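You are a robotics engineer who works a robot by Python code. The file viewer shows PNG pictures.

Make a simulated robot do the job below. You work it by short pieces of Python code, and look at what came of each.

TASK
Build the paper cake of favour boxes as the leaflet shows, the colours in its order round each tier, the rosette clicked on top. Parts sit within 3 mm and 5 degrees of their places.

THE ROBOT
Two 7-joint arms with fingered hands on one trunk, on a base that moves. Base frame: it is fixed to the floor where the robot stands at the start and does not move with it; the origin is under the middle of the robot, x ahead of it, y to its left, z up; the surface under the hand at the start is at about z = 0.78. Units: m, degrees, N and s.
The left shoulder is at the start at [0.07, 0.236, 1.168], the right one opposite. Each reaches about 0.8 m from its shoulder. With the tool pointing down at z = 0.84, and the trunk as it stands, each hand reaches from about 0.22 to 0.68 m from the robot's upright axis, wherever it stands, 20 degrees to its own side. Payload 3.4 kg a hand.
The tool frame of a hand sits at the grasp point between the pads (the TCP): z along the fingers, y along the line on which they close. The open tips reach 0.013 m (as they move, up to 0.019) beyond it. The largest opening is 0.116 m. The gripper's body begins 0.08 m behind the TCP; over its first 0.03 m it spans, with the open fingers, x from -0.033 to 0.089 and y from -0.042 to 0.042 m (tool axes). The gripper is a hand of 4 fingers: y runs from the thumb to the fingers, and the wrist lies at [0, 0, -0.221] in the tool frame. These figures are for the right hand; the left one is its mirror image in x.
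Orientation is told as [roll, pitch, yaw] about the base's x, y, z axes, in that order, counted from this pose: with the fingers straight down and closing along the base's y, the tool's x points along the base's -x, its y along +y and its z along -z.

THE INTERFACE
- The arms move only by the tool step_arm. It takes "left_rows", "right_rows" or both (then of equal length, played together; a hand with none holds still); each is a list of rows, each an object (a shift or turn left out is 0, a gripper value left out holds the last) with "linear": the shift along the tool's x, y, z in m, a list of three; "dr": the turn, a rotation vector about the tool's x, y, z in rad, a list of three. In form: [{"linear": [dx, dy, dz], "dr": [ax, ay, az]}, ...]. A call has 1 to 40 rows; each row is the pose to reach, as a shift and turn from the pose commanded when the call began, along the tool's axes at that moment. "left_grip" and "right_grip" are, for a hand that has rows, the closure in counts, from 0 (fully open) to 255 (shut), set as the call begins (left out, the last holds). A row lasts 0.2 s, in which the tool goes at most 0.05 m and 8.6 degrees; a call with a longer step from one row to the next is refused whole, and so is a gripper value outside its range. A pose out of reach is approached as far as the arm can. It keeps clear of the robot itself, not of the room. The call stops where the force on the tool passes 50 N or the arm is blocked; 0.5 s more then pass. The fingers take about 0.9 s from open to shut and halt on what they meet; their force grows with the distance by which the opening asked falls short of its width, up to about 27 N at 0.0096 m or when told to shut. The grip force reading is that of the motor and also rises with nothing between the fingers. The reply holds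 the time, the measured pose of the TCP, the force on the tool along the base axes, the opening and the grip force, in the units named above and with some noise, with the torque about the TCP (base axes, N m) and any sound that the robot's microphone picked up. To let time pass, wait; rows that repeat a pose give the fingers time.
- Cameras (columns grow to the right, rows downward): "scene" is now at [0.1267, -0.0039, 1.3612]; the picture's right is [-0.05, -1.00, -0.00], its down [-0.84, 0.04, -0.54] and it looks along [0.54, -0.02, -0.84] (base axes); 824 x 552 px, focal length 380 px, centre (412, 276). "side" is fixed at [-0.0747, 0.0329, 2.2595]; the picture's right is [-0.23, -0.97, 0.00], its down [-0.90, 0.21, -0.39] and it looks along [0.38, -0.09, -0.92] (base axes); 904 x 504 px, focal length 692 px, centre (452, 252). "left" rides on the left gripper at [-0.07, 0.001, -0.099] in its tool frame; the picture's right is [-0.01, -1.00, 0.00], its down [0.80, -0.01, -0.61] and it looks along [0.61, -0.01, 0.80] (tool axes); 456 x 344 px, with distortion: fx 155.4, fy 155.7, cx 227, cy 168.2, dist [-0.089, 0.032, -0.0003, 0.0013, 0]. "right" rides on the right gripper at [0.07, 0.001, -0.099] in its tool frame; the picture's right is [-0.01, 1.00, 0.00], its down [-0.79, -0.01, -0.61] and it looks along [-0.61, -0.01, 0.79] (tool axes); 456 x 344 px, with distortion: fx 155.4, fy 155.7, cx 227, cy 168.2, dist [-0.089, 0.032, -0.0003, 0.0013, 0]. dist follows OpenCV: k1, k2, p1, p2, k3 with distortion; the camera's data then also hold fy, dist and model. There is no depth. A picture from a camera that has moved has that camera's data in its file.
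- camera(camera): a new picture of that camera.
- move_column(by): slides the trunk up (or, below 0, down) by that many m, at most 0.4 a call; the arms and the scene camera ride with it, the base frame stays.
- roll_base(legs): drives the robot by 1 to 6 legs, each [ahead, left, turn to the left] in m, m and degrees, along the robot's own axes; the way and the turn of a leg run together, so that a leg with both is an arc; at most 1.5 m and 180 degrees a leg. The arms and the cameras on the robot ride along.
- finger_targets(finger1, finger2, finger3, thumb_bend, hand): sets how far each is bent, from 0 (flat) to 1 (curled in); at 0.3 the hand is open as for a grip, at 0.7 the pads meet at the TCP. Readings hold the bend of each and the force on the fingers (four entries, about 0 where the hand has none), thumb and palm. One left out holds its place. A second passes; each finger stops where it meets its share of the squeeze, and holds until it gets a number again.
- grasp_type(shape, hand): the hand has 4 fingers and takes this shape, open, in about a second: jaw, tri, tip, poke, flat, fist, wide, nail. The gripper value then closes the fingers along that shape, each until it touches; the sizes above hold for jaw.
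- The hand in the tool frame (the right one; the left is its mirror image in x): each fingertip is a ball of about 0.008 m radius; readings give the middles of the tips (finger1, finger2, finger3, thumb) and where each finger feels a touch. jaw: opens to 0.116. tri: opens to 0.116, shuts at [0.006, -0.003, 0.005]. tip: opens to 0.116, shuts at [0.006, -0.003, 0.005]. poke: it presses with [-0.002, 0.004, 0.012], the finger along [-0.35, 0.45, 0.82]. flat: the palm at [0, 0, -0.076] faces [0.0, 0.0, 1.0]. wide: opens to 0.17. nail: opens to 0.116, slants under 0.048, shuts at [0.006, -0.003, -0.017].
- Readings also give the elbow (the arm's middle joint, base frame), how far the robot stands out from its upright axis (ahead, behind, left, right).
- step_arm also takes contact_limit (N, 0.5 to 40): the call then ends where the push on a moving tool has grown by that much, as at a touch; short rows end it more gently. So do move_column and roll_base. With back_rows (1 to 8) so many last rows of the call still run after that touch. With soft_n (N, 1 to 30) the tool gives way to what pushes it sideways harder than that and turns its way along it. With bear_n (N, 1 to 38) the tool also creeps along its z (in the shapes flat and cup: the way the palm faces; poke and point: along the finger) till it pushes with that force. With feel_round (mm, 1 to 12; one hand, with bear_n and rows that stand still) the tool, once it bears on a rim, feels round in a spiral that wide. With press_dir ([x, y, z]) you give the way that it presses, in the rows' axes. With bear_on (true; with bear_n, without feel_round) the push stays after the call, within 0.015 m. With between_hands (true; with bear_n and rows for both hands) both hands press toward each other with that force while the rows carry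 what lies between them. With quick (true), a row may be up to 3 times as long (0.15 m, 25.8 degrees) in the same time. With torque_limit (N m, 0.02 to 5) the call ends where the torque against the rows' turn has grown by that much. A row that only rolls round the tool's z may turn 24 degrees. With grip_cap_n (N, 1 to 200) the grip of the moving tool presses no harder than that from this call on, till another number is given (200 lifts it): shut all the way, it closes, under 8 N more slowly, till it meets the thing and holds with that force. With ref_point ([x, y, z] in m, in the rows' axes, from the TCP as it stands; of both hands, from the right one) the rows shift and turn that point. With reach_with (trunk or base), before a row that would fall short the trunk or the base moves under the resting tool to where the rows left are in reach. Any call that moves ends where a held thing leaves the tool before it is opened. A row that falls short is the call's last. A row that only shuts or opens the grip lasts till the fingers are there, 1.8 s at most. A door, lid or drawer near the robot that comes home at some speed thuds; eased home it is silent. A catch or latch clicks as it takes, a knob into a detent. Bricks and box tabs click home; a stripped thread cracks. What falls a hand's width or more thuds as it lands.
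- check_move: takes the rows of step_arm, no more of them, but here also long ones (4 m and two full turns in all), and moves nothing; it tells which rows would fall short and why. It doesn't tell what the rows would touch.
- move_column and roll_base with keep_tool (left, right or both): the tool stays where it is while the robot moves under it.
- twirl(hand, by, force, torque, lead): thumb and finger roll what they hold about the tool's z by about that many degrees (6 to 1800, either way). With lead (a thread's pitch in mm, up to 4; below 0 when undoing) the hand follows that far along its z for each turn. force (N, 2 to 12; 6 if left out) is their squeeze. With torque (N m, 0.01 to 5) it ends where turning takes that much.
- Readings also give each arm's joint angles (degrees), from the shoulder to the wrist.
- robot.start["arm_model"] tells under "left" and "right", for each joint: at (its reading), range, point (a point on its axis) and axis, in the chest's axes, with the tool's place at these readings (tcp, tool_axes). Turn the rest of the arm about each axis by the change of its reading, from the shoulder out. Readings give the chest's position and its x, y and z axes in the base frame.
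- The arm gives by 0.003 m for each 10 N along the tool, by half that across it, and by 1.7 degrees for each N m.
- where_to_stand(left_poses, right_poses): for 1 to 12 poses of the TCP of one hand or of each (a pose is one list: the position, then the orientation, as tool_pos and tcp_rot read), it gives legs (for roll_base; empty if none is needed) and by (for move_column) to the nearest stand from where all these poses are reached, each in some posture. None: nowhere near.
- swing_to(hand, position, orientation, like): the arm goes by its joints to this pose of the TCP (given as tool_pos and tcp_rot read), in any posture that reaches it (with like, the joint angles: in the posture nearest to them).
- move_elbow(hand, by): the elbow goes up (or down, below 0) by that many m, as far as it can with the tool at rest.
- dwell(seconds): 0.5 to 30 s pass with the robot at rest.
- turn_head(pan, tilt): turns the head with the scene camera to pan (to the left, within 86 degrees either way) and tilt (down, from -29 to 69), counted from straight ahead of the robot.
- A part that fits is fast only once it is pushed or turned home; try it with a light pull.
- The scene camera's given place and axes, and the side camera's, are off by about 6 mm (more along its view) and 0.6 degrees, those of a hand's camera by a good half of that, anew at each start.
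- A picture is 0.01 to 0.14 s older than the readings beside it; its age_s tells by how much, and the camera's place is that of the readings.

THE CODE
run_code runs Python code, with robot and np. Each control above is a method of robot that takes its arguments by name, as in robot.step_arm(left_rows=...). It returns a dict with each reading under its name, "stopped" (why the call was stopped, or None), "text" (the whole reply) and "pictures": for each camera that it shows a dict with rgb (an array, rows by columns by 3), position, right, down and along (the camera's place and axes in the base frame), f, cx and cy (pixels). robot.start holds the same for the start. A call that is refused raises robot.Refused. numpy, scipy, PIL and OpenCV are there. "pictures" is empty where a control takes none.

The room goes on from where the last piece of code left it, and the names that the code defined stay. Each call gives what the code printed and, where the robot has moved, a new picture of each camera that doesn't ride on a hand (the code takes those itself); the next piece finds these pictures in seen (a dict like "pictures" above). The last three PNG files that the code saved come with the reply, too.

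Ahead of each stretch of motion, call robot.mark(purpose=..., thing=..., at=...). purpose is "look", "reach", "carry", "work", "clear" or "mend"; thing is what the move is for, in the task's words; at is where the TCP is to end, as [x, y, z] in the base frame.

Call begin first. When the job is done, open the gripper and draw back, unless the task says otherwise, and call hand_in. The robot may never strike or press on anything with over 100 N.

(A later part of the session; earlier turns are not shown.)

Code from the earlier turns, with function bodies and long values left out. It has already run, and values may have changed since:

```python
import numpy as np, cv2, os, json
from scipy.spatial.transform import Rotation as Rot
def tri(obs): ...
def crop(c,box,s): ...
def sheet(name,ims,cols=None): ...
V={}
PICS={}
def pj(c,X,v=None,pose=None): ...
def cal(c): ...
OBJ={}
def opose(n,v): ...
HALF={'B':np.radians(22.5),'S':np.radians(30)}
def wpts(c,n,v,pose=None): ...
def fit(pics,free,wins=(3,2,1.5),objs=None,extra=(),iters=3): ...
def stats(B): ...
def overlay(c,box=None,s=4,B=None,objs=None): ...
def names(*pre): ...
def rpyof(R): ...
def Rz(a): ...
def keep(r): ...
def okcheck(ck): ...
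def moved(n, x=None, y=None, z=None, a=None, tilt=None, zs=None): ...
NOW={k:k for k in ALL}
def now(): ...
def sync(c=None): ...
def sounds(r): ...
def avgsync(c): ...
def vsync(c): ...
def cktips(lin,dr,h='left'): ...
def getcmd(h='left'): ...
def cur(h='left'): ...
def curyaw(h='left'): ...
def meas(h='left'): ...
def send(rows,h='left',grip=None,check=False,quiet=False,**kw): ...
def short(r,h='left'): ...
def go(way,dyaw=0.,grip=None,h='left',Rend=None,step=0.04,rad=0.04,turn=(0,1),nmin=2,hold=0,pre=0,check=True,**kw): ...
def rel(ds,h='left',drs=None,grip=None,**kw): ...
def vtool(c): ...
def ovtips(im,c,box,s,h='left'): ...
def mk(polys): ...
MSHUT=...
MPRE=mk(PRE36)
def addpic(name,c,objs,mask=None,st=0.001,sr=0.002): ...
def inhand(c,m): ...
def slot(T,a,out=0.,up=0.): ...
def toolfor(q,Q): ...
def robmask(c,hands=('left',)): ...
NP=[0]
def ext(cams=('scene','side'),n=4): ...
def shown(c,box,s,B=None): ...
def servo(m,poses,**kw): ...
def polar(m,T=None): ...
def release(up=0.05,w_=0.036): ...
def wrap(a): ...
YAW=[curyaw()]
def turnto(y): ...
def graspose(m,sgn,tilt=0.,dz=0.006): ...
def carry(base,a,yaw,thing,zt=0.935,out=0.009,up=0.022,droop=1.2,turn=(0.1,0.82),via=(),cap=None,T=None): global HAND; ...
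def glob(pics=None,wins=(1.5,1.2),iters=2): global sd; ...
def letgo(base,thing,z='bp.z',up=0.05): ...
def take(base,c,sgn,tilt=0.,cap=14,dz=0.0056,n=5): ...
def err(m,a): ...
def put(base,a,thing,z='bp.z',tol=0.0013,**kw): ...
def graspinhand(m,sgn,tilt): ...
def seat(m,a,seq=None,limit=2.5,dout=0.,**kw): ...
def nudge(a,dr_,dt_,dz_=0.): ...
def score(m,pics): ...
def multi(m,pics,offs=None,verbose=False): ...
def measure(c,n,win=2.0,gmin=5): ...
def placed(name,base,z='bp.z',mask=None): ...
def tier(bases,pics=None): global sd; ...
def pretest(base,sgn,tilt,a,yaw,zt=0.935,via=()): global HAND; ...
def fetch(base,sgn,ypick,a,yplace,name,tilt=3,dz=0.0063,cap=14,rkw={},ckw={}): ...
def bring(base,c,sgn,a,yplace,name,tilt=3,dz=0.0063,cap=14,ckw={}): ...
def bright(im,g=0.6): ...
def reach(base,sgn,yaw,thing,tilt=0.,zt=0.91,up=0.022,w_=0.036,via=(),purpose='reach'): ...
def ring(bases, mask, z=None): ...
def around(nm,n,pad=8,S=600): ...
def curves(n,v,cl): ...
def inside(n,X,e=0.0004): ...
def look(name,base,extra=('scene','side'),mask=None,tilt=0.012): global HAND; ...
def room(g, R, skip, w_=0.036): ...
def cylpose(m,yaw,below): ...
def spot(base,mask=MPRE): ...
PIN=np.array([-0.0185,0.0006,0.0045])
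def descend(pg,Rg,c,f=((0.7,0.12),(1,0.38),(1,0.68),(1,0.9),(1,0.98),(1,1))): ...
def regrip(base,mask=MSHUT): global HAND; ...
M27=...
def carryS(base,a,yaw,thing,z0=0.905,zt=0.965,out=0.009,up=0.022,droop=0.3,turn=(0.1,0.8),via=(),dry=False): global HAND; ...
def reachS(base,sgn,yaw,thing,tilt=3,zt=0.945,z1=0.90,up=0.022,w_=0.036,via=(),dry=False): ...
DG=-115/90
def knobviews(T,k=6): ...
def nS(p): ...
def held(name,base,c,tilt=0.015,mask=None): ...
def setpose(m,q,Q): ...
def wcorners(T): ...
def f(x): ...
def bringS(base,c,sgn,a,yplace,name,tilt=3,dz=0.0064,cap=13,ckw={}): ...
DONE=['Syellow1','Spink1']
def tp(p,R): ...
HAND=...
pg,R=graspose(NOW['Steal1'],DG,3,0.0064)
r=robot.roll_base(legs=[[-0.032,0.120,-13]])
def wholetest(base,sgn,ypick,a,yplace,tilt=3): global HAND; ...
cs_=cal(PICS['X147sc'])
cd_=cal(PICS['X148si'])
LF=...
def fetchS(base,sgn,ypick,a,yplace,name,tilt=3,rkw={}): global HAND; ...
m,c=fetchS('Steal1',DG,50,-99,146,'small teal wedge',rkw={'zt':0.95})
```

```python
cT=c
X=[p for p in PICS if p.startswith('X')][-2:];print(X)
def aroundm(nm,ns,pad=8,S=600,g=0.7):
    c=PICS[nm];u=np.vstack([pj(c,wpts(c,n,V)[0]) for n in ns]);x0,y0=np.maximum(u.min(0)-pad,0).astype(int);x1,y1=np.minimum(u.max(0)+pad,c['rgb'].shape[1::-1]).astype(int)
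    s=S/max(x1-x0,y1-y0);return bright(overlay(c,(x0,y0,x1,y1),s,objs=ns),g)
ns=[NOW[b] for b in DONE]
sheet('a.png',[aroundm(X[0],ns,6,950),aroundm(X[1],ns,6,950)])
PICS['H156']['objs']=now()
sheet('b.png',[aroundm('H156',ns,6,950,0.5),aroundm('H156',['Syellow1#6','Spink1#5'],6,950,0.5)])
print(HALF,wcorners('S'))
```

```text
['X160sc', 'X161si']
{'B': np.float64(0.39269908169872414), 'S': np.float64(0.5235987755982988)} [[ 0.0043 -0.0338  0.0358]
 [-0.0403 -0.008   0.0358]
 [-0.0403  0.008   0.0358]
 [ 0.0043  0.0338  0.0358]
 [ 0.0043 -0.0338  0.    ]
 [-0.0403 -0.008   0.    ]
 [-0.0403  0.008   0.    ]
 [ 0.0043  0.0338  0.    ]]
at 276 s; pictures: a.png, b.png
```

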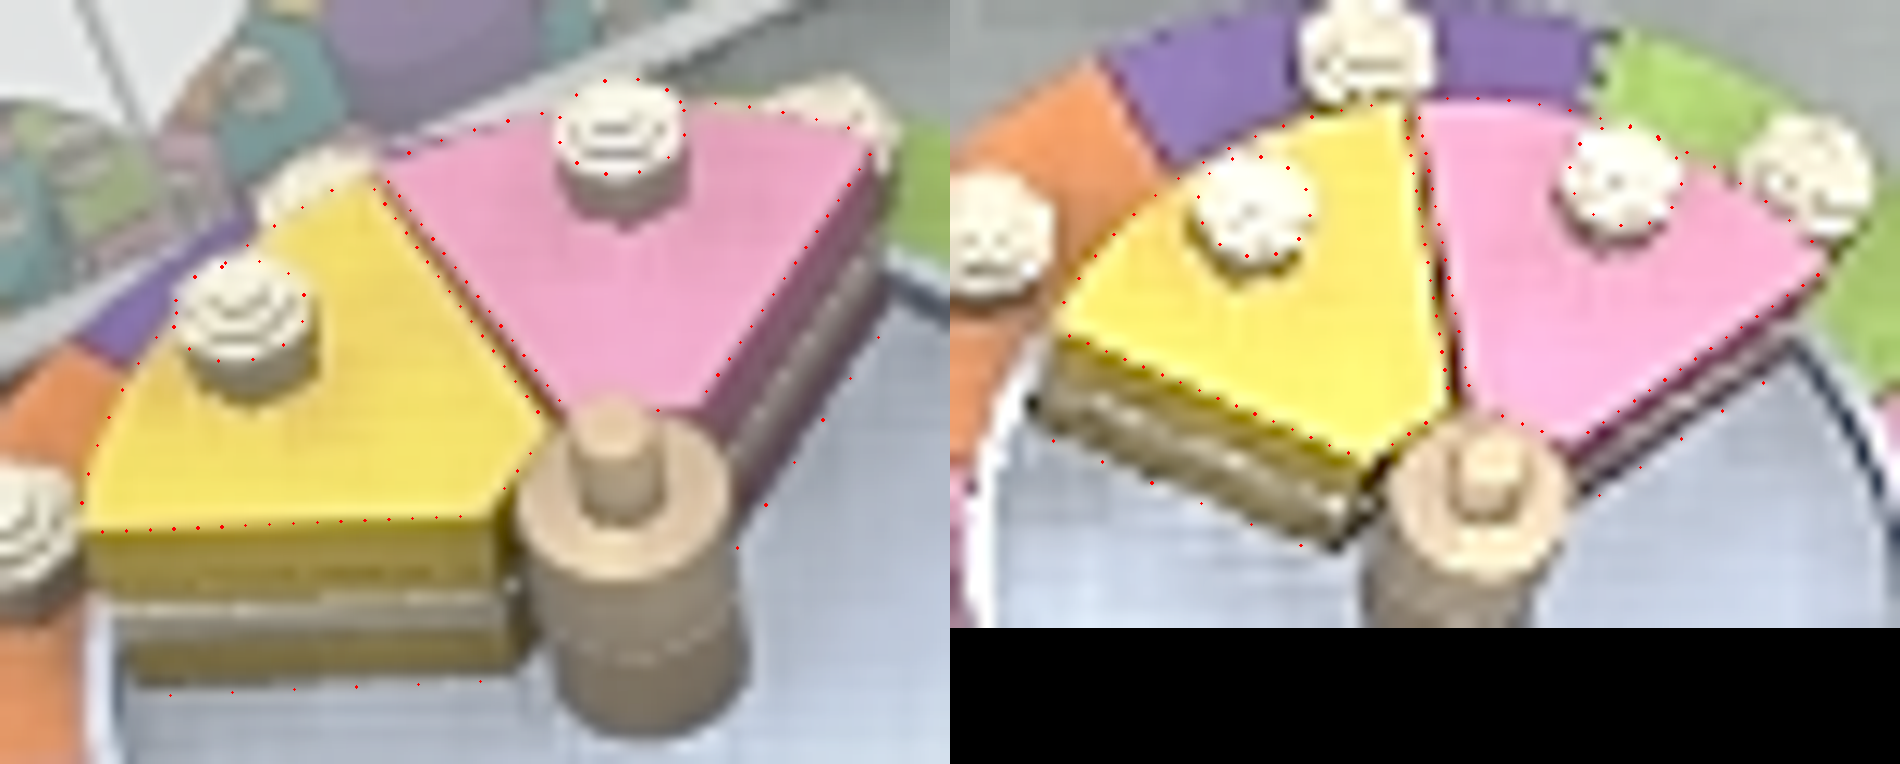

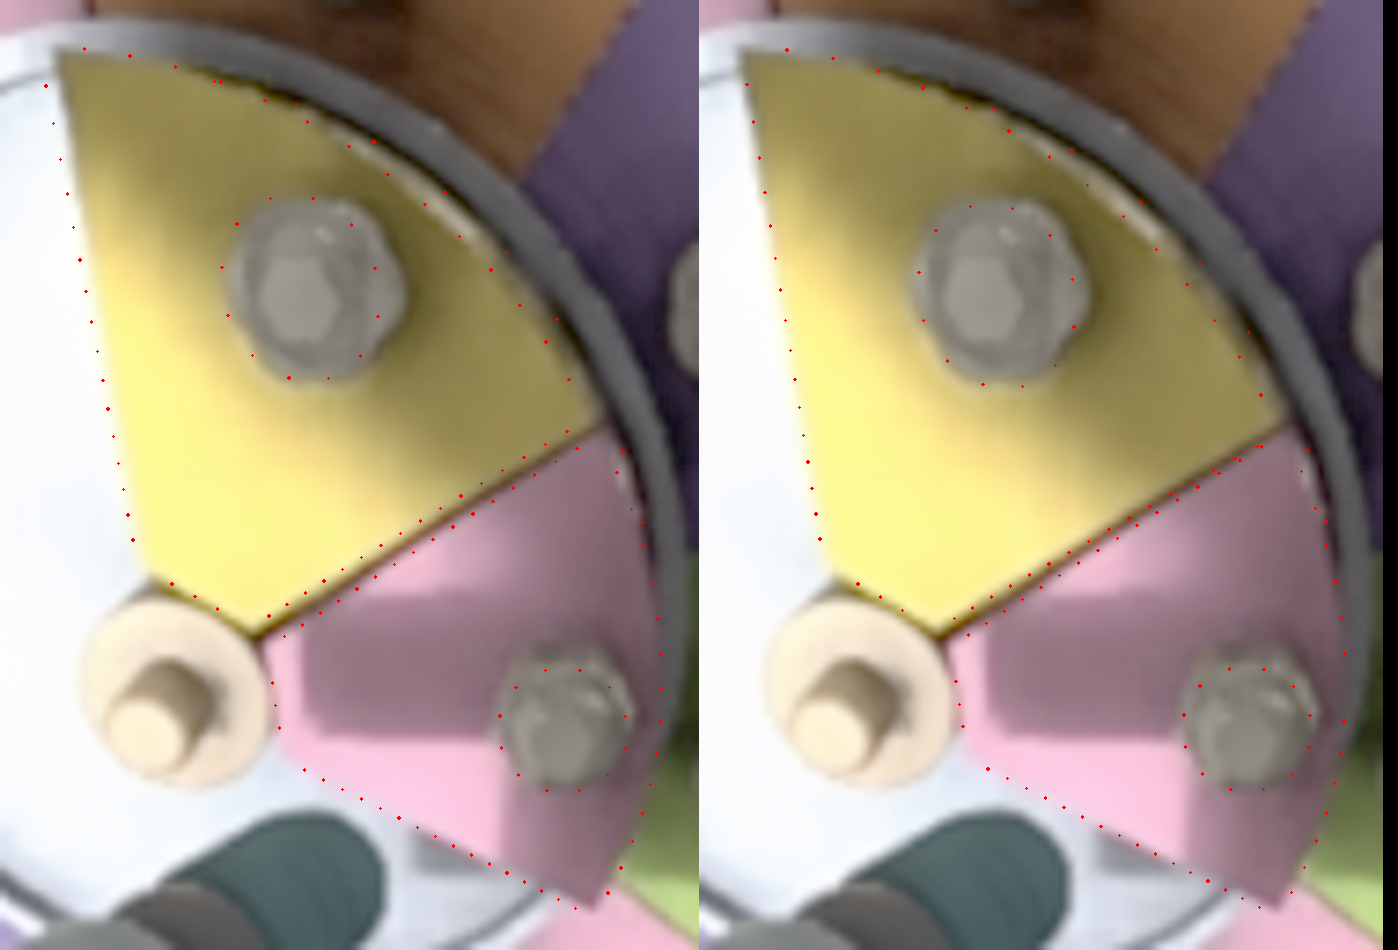

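```python
bxs=(525,195,605,265)
sheet('a.png',[crop(PICS[p],bxs,8) for p in ['X148si','X158si','X161si']])
print(stats([b for b in [measure(PICS[p],o,1.5) for p in X for o in now()] if b]))
print({k:round(V[k]*1000,2) for k in names(*X)})
for p in X:
    for nm in ['Syellow1#6','Syellow1#7']: print(p,nm,score(nm,[p]))
sheet('b.png',[aroundm('X161si',['Syellow1#6'],6,950),aroundm('X148si',['Syellow1#6'],6,950)])
```

```text
{'X160sc': (457, 0.2), 'X161si': (471, 0.18)}
{'X160sc.ptx': np.float64(0.24), 'X160sc.prx': np.float64(0.56), 'X160sc.pty': np.float64(-0.1), 'X160sc.pry': np.float64(-0.14), 'X160sc.ptz': np.float64(0.06), 'X160sc.prz': np.float64(0.07)}
X160sc Syellow1#6 31.722004911691084
X160sc Syellow1#7 49.80009551893885
X161si Syellow1#6 34.03637183577206
X161si Syellow1#7 49.12368104004916
at 276 s; pictures: a.png, b.png
```

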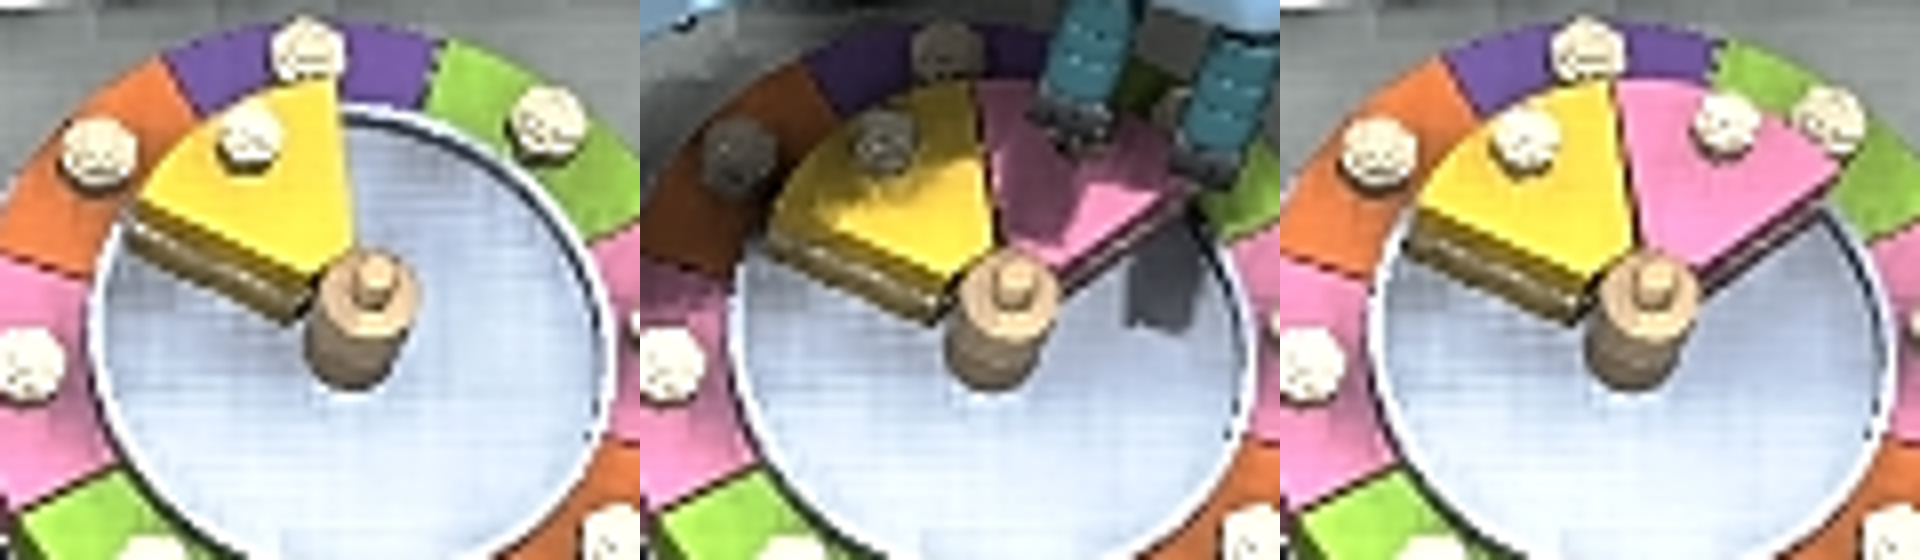

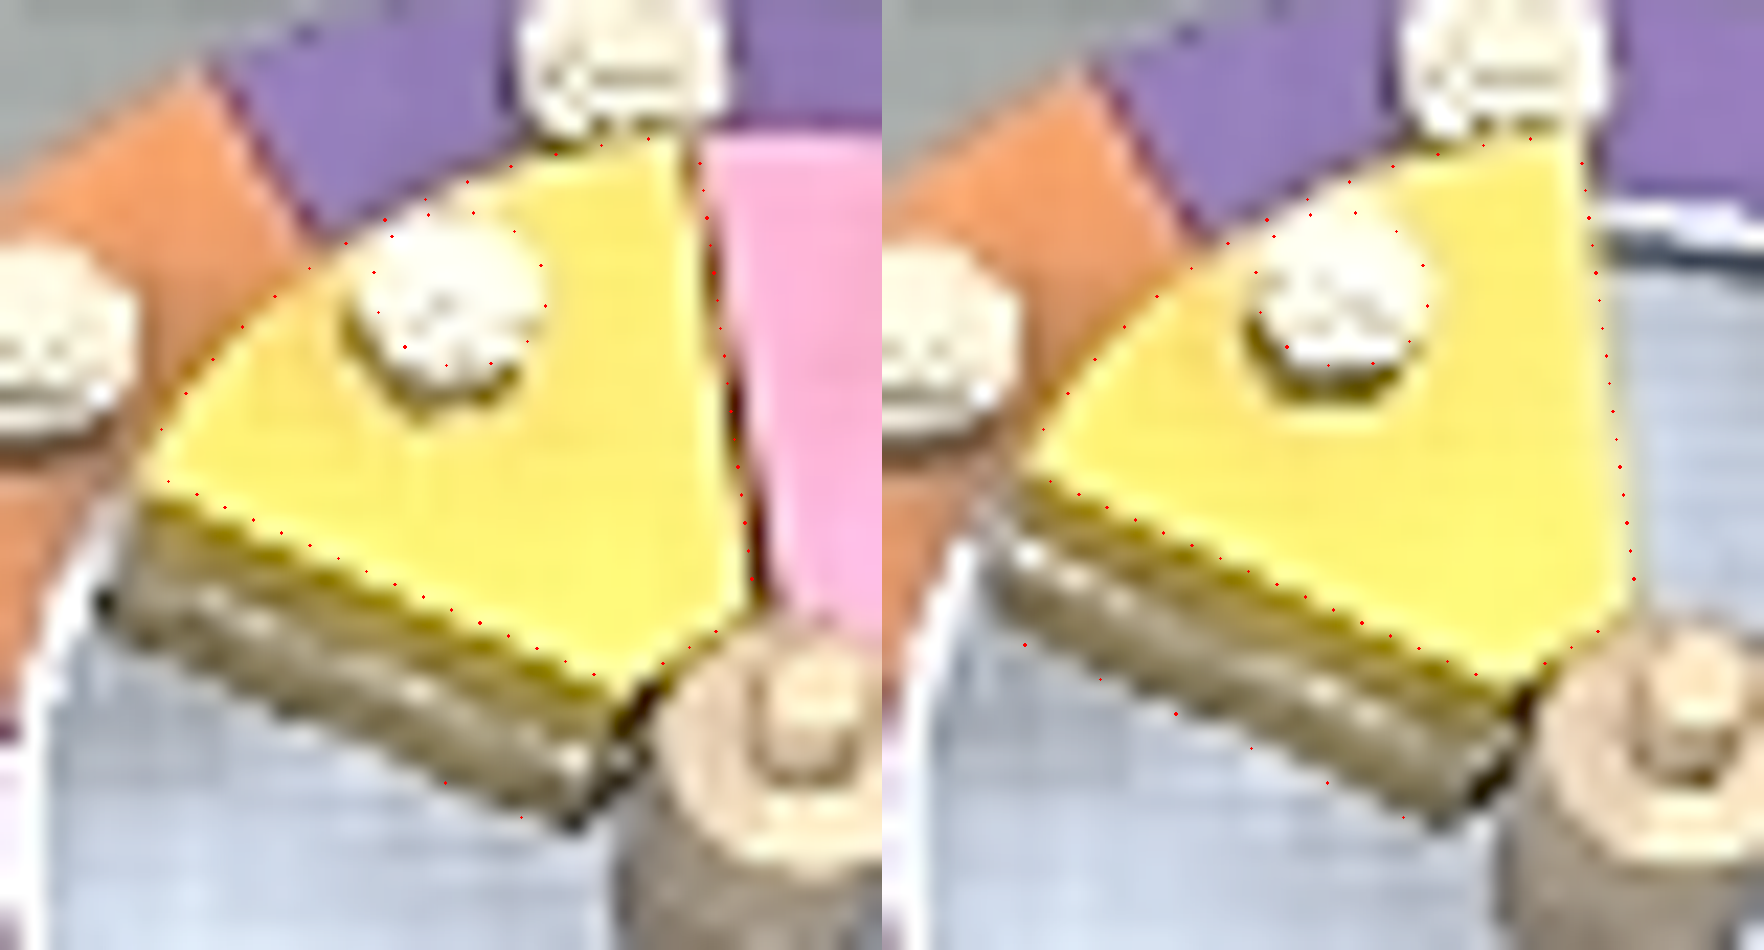

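```python
def seat(m,a,seq=None,limit=2.5,dout=0.,dy=0.,**kw):
    T=OBJ[m]['typ'];q,Q=opose(m,V);roll=np.arcsin(Q[2,1])*0.7;Rr=Rot.from_rotvec([roll,0,0]).as_matrix();g=np.array([0,0,0.03])
    q0,Q0=slot(T,a);o0=(q-q0)@Q0[:,0];u0=q[2]-q0[2]
    seq=seq or [(o0*0.72,u0-0.003),(o0*0.42,u0-0.006),(o0*0.15,0.0135),(0,0.012),(0,0.010),(0,0.007),(0,0.004),(0,0.0018),(0,0.0004),(0,-0.0004)]
    poses=[]
    for o,u in seq:
        qd,Qd=slot(T,a,o+dout,u);Qd=Qd@Rz(dy);poses.append((qd+Qd@(g-Rr@g),Qd@Rr))
    return servo(m,poses,contact_limit=limit,**kw)
m=bringS('Steal1',cT,DG,-99,146,'small teal wedge')
```

```text
t 276.9 pos [0.7034, 0.2177, 0.8393] cmd [0.7029 0.2166 0.8393] rot [0.1, 3.1, 49.6] F [-0.2, 0.3, -0.4] w 0.0354 ff [0.1, 0.0, 0.0, 0.0, 0.0, 0.0] q [55.4, 99.1, -81.1, 77.0, -75.5, 68.1, -27.5] 
t 279.1 pos [0.7022, 0.216, 0.8394] cmd [0.7029 0.2166 0.8393] rot [0.1, 3.1, 49.6] F [-0.5, -0.4, 0.0] w 0.0079 ff [12.1, 0.0, 0.0, 0.0, 11.8, 0.0] q [55.3, 99.1, -81.1, 77.0, -75.5, 68.0, -27.4] 
  touch [[-0.0189, 0.0095, 0.0047], None, None, [-0.0187, -0.0086, 0.0039]] 13.1 [[-0.019, 0.0151, 0.0044], [0.0189, 0.0049, 0.0039], [0.0182, -0.0056, 0.0045], [-0.018, -0.0126, 0.0035]]
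{'H162': (104, 0.1)} shifted [-0.5, 0.1, -60.0] in hand [-0.021   0.0012  0.0499] [   2.8934    1.2051 -111.3514]
t 284.8 pos [0.4944, -0.4399, 0.917] cmd [ 0.4949 -0.4391  0.916 ] rot [-0.1, 2.8, 149.6] F [1.2, 1.4, 0.1] w 0.0078 ff [12.4, 0.1, 0.0, 0.0, 12.3, 0.1] q [77.5, 4.1, -74.8, 62.1, -110.4, 95.1, 152.8] 
{'H163': (188, 0.31), 'X164sc': (415, 0.2), 'X165si': (438, 0.14)} [73, 73, 74, 73, 73, 40] sd [0.2, 0.2, 0.2, 3.6, 4.3, 4.2]
  tool [ 0.4962 -0.4395  0.9164] in hand [-0.0206  0.0012  0.0498] [   2.6685    0.7963 -109.0154]
   Steal1#3: arc 77.6 ang -97.86 yaw -101.60 dz 22.6 tilt(out up,ccw up) 0.1 -0.2
at 285 s; pictures: scene, side, a.png, b.png
```

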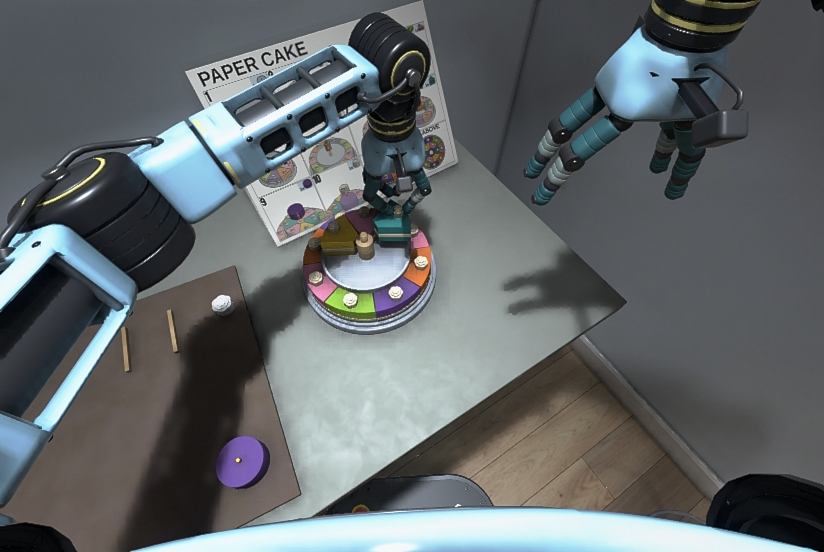

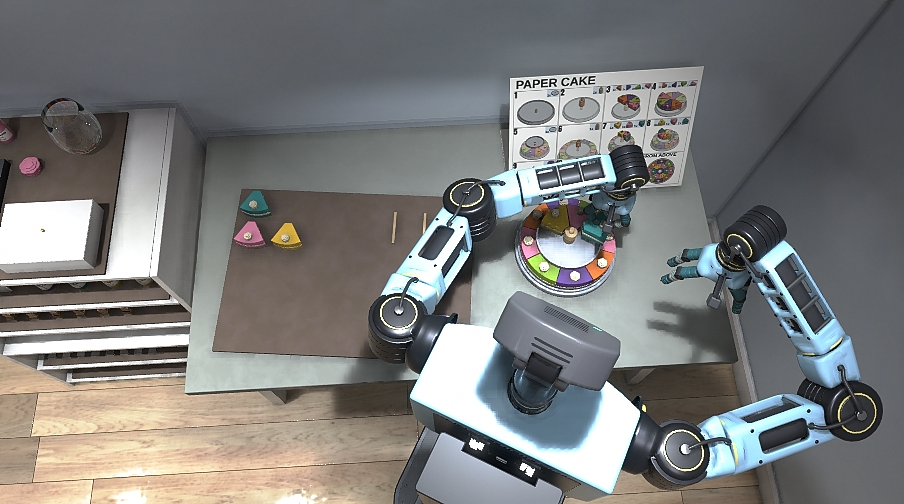

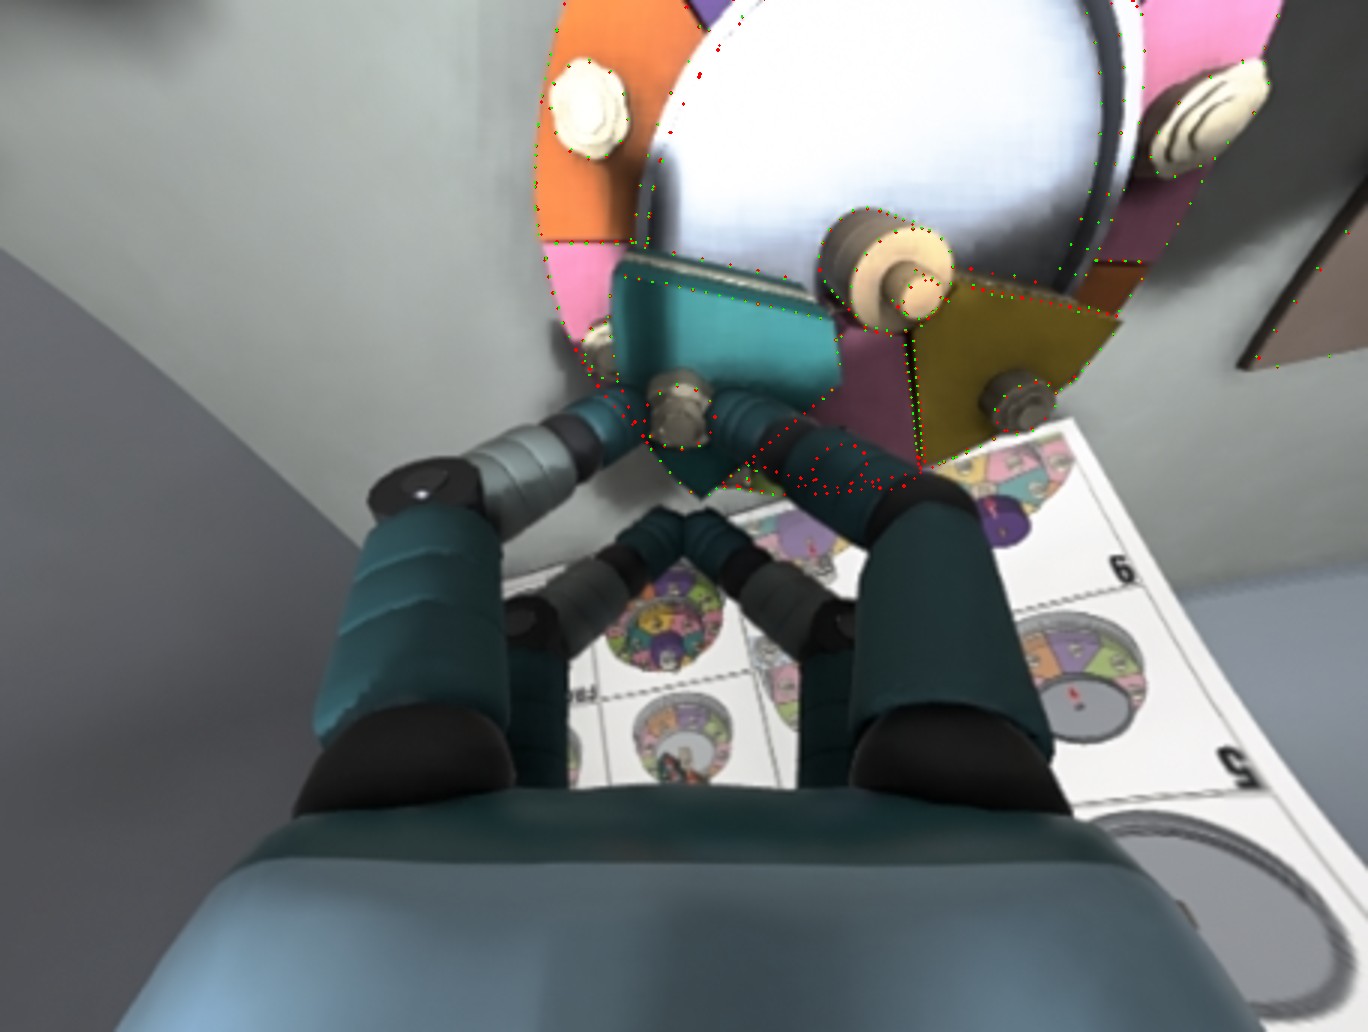

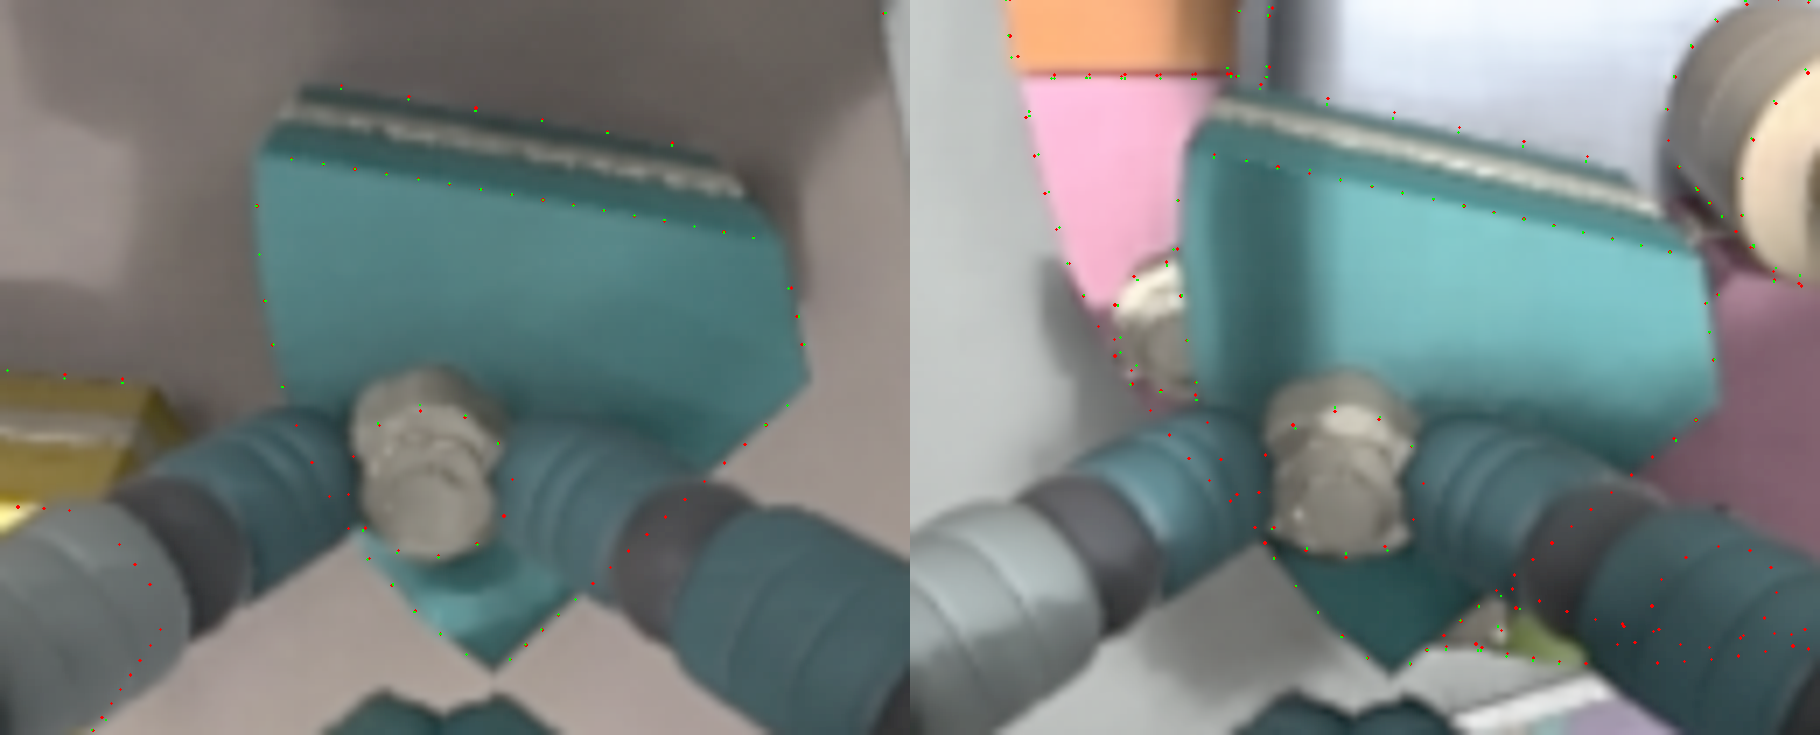

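```python
MALL=MPRE|M27|MSHUT
def seatS(base,a,dy=0.9,**kw):
    r=seat(NOW[base],a,dy=dy,**kw);NP[0]+=1;m,c,X,B=look(f'H{NP[0]}',base);e=err(m,a);print('  err mm',np.array(e[:3])*1000,e[3:])
    p,R=vtool(c);print('room',[(w,room(p+R@PIN,R,[m],w)) for w in(0.026,0.03,0.036)])
    overlay(c,None,3,B).save('a.png');sheet('b.png',[around(X[0],NOW['sp'],12,900),around(X[1],NOW['sp'],12,900)]);return m,c,X,B
def letgoS(base,thing,w_=0.028,up=0.045):
    p=cur()[0];robot.mark(purpose='clear',thing=thing,at=[float(p[0]),float(p[1]),float(p[2]+up)])
    r=release(up,w_);moved(NOW[base],z='spf.z')
    if base not in DONE: DONE.append(base)
    c,X,B=ring(DONE,MALL if w_<0.033 else MPRE);print(stats(B));overlay(c,None,3,B).save('a.png');return c,X,B
m,c,X,B=seatS('Steal1',-99)
```

```text
t 287.1 pos [0.4956, -0.4293, 0.8928] cmd [ 0.4954 -0.4291  0.8931] rot [-0.1, 2.9, 152.9] F [0.0, -0.3, -0.3] w 0.0078 ff [12.6, 0.0, 0.0, 0.1, 12.2, 0.1] q [74.9, 6.5, -75.7, 65.1, -111.6, 93.5, 156.9] 
{'H166': (156, 0.28), 'X167sc': (420, 0.25), 'X168si': (441, 0.15)} [68, 68, 63, 68, 68, 40] sd [0.2, 0.2, 0.3, 4.0, 4.5, 4.3]
  tool [ 0.4972 -0.429   0.8929] in hand [-0.0203  0.0011  0.0502] [   2.458     0.6566 -109.0186]
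   Steal1#4: arc 68.0 ang -98.30 yaw -98.21 dz -1.2 tilt(out up,ccw up) -0.0 0.1
  err mm [-0.5312  0.6366 -1.1938] (np.float64(0.7949232204912846), np.float64(0.053151591255287206))
room [(0.026, np.float64(0.004)), (0.03, np.float64(0.002)), (0.036, np.float64(0.0))]
at 287 s; pictures: scene, side, a.png, b.png
```

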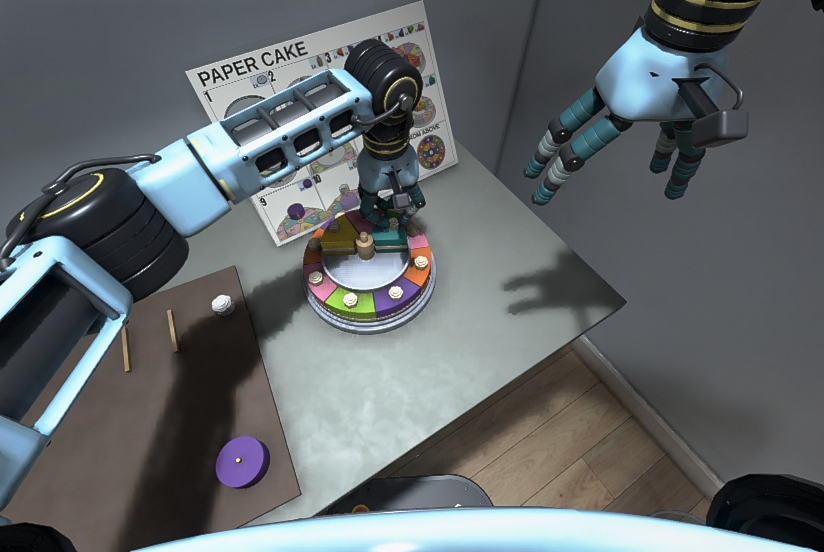

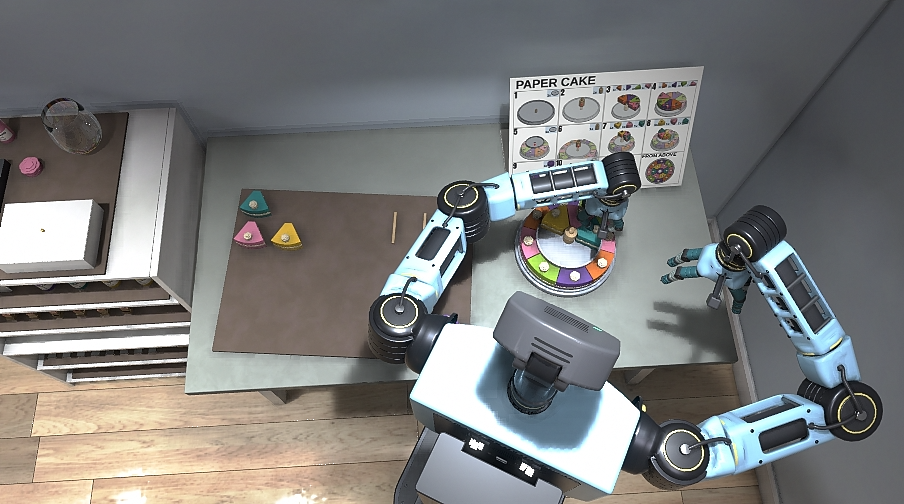

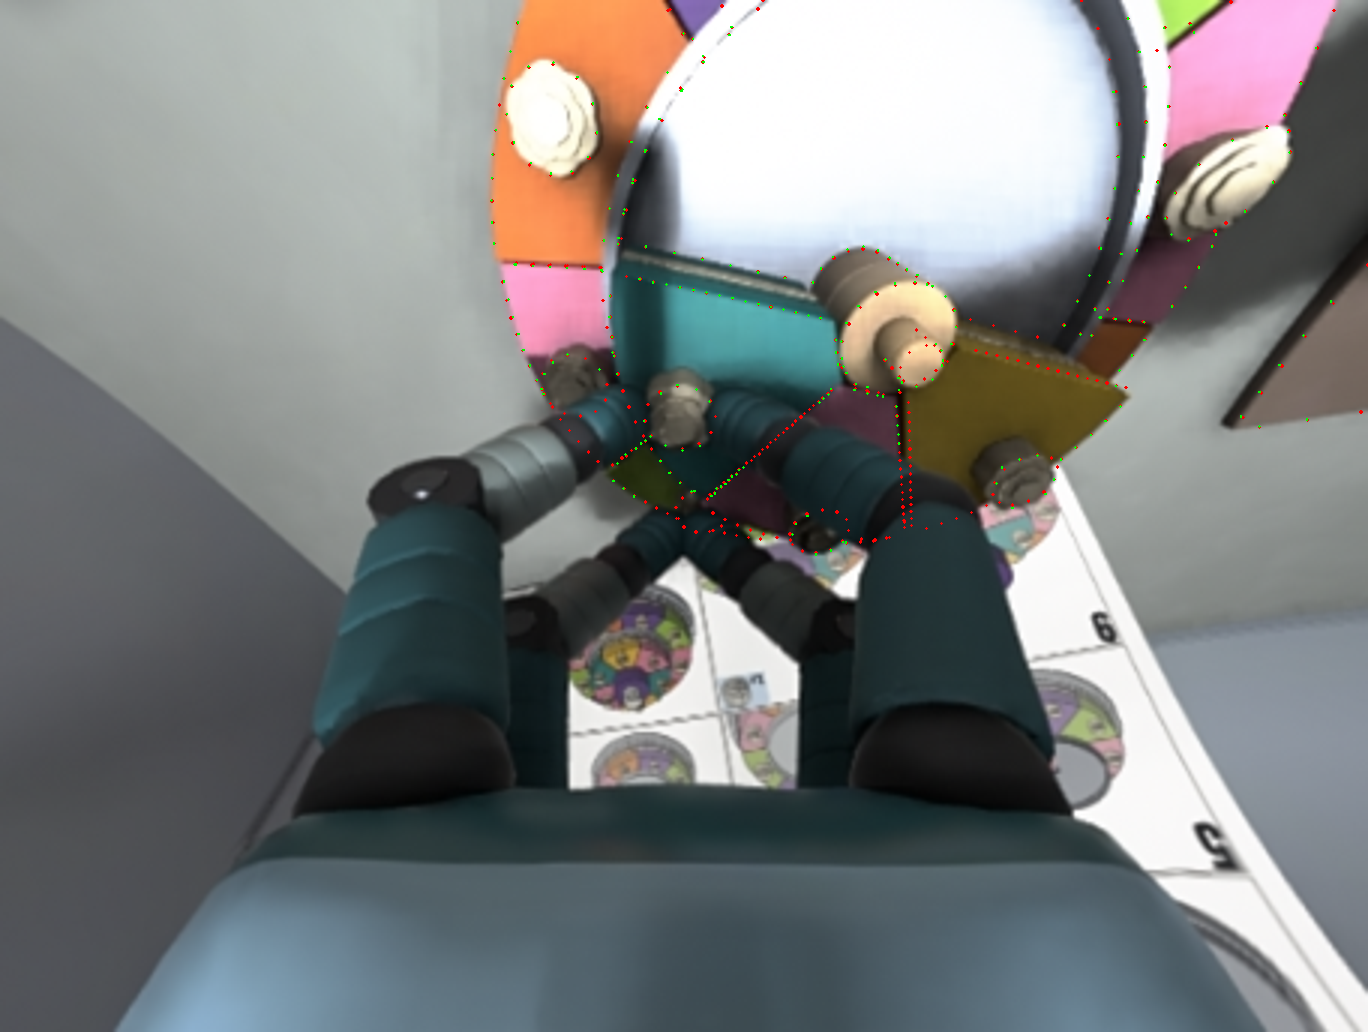

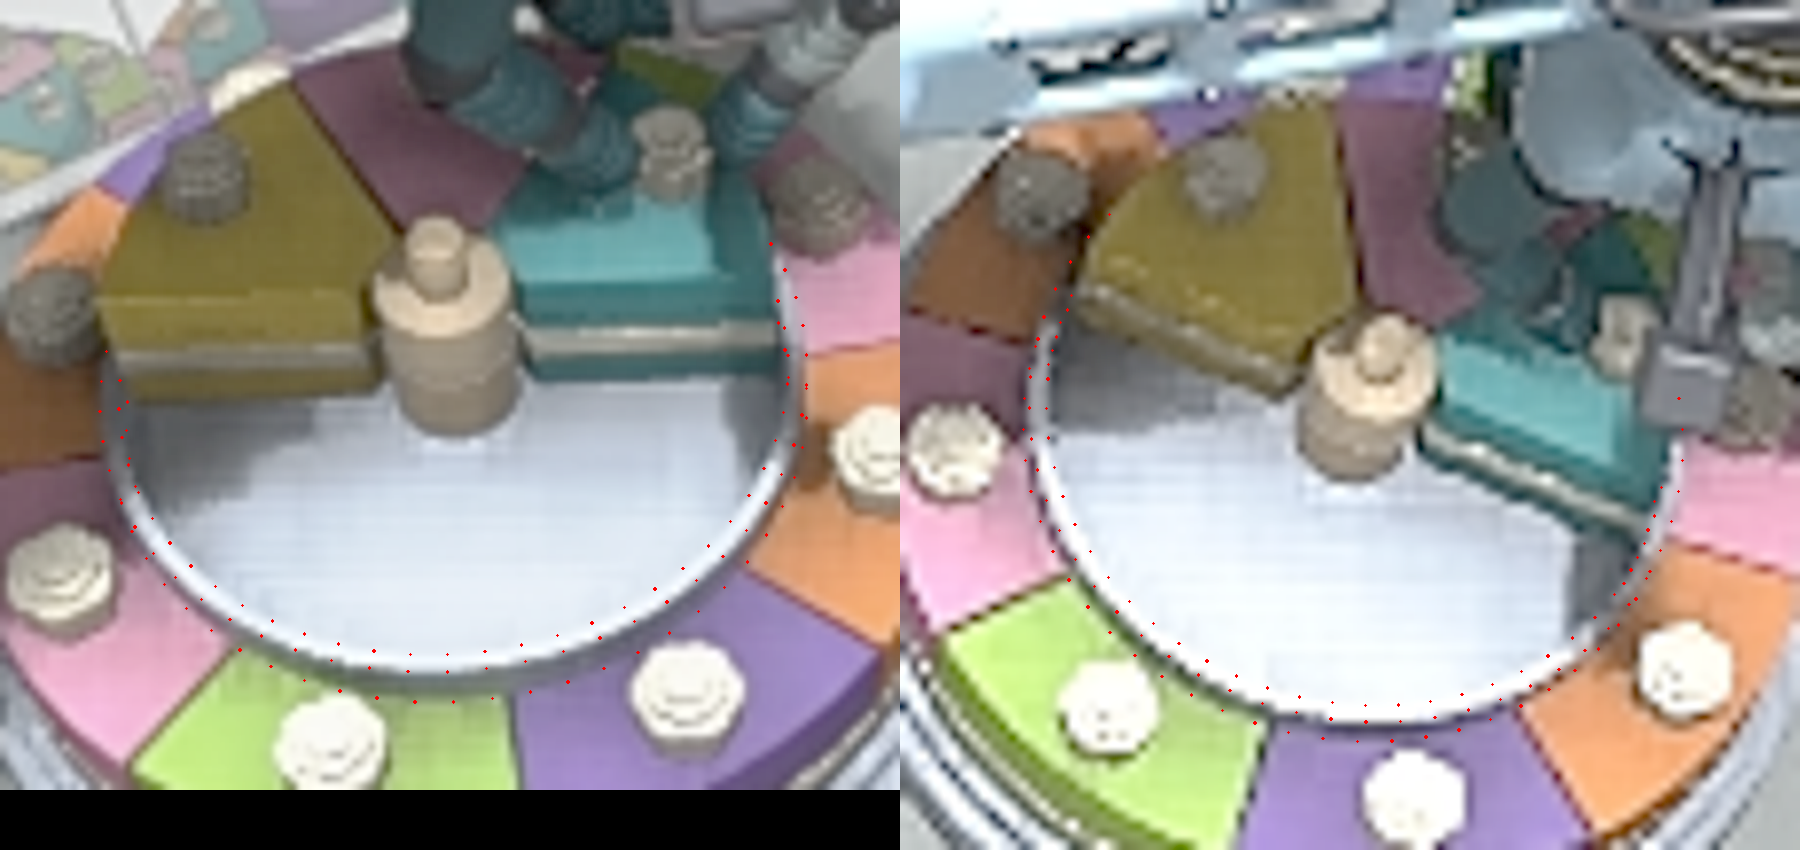

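```python
c,X,B=letgoS('Steal1','small teal wedge',w_=0.027)
```

```text
t 289.7 pos [0.4956, -0.4281, 0.9373] cmd [ 0.4954 -0.4291  0.9381] rot [-0.1, 2.9, 152.9] F [0.0, -0.5, -0.2] w 0.0282 ff [0.1, 0.1, 0.1, 0.0, 0.0, 0.1] q [78.9, 6.5, -73.4, 66.3, -109.2, 98.2, 157.5] 
   Syellow1#8: arc 68.2 ang 22.17 yaw 20.28 dz -0.1 tilt(out up,ccw up) 0.0 0.0
   Spink1#7: arc 68.3 ang -39.52 yaw -38.49 dz -0.1 tilt(out up,ccw up) 0.0 0.0
   Steal1#6: arc 67.2 ang -99.25 yaw -98.64 dz -0.1 tilt(out up,ccw up) 0.0 0.0
{'H169': (246, 0.3), 'X170sc': (457, 0.23), 'X171si': (485, 0.16)}
at 290 s; pictures: scene, side, a.png
```

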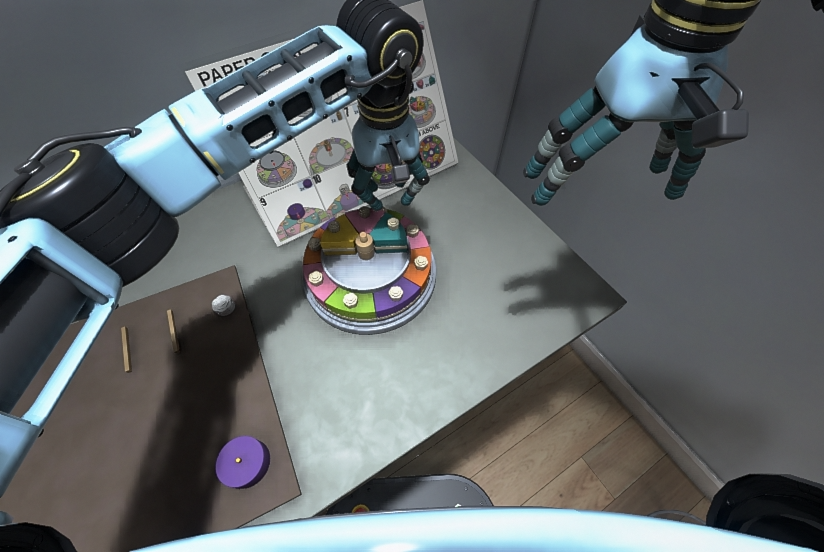

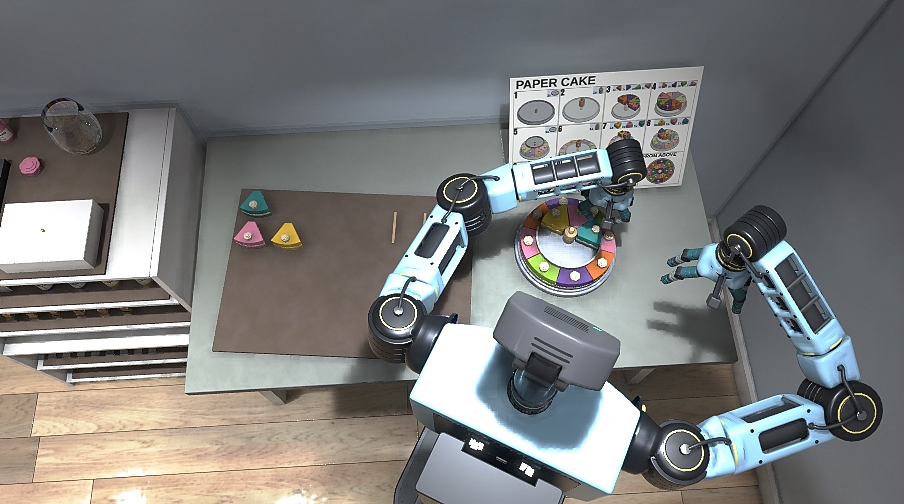

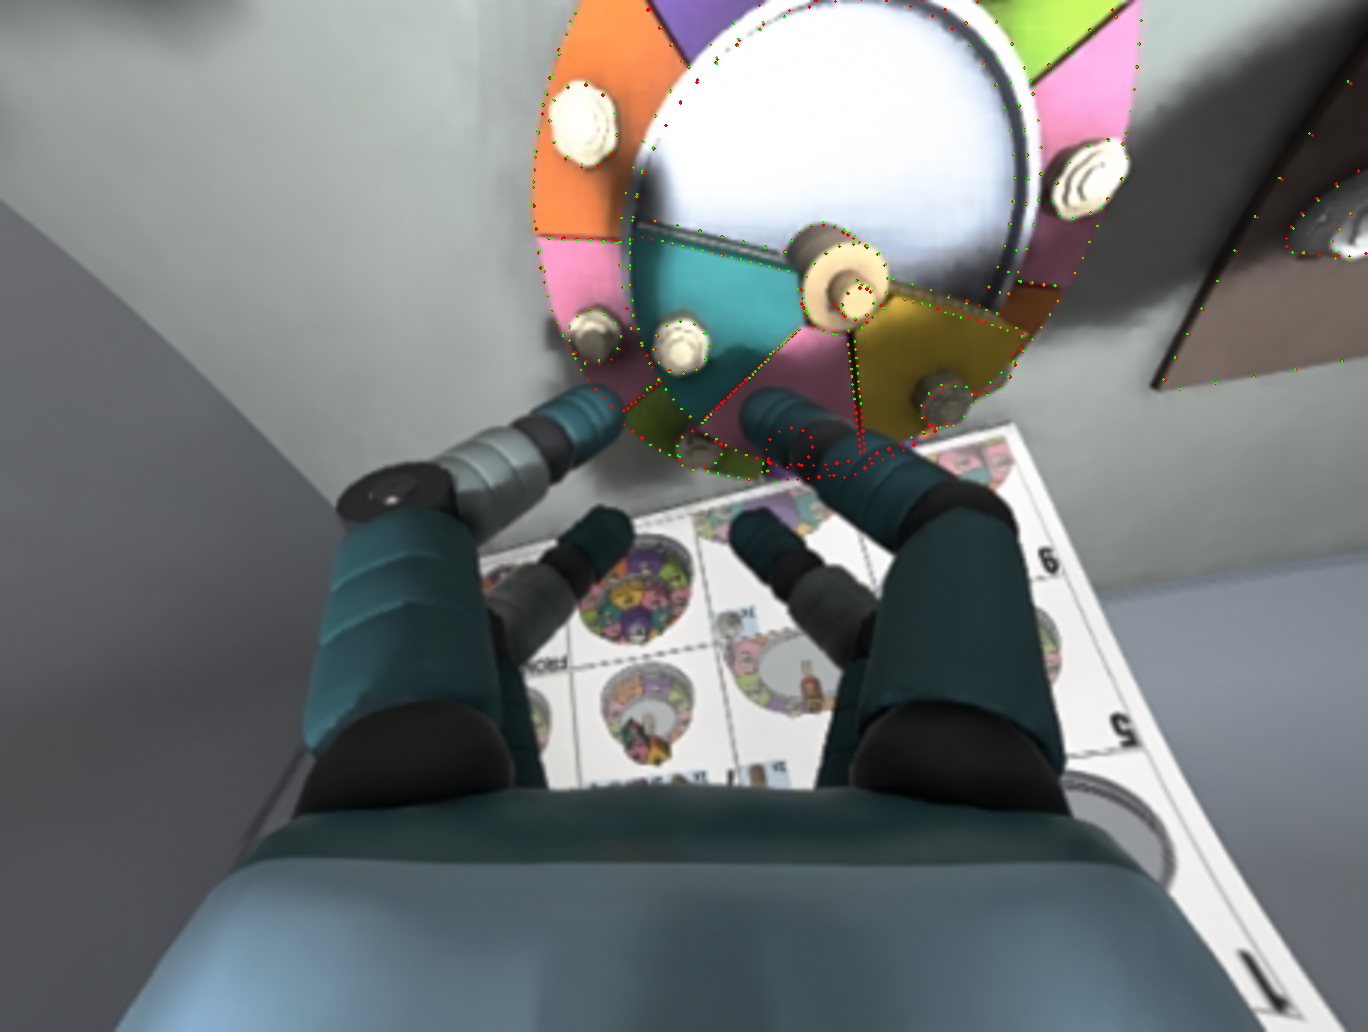

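```python
DG=-119/90
def tierS(n=6):
    # the small plate and the upper wedges are fitted anew from the cameras that don't ride on a hand
    X=ext(n=n);ms=[moved(NOW[b]) for b in DONE];oth=[moved(NOW['sp']),moved(NOW['colN'])]
    for p in X: PICS[p]['objs']=now()
    fit(X,names(*X),wins=(2,1.5),iters=2)
    for m in ms: multi(m,X)
    sd,B=fit(X,names(*ms,*oth,*X),wins=(1.5,1.2),iters=2)
    print('  sp',opose(oth[0],V)[0],'colN',opose(oth[1],V)[0])
    for m in ms: print('  ',polar(m))
    return X,B
def fetchS(base,sgn,ypick,a,yplace,name,tilt=3,rkw={}):
    global HAND
    m=NOW[base];pg,R=graspose(m,sgn,tilt,0.0063);print('room',room(pg+R@PIN,R,[m]))
    if not reachS(base,sgn,ypick,'',tilt=tilt,dry=True,**rkw): return None,None
    m,c,B=reachS(base,sgn,ypick,name,tilt=tilt,**rkw)
    overlay(c,None,3,B).save('a.png')
    X,B2=tierS();ns=[NOW[b] for b in DONE]+[NOW['sp']];sheet('b.png',[aroundm(X[0],ns,10,900),aroundm(X[1],ns,10,900)])
    HAND=graspinhand(NOW[base],sgn,tilt);print(carryS(base,a,yplace,'',dry=True));return m,c
m,cT=fetchS('Syellow2',DG,46,-159,86,'small yellow wedge',rkw={'zt':0.95})
```

```text
room 0.022
19 every row is in reach
t 294.8 pos [0.6268, 0.24, 0.8602] cmd [0.6263 0.2395 0.8607] rot [0.0, 3.1, 45.6] F [0.2, 0.1, 0.7] w 0.0368 ff [0.0, 0.1, 0.1, 0.0, 0.0, 0.1] q [61.6, 116.3, -89.3, 97.1, -76.8, 65.3, -29.0] 
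{'H172': (67, 0.09)} points on it 61 moved by [-0.0, -0.3, 1.3] tool-cmd [ 1.8785 -0.3855  0.3884]
  sp [ 0.4887 -0.3676  0.8309] colN [ 0.4889 -0.3675  0.8431]
   Syellow1#9: arc 68.1 ang 22.83 yaw 20.89 dz -0.1 tilt(out up,ccw up) 0.0 0.0
   Spink1#8: arc 68.6 ang -39.24 yaw -38.13 dz -0.1 tilt(out up,ccw up) 0.0 0.0
   Steal1#7: arc 66.8 ang -99.07 yaw -98.18 dz -0.1 tilt(out up,ccw up) 0.0 0.0
22 every row is in reach
True
at 295 s; pictures: scene, side, a.png, b.png
```

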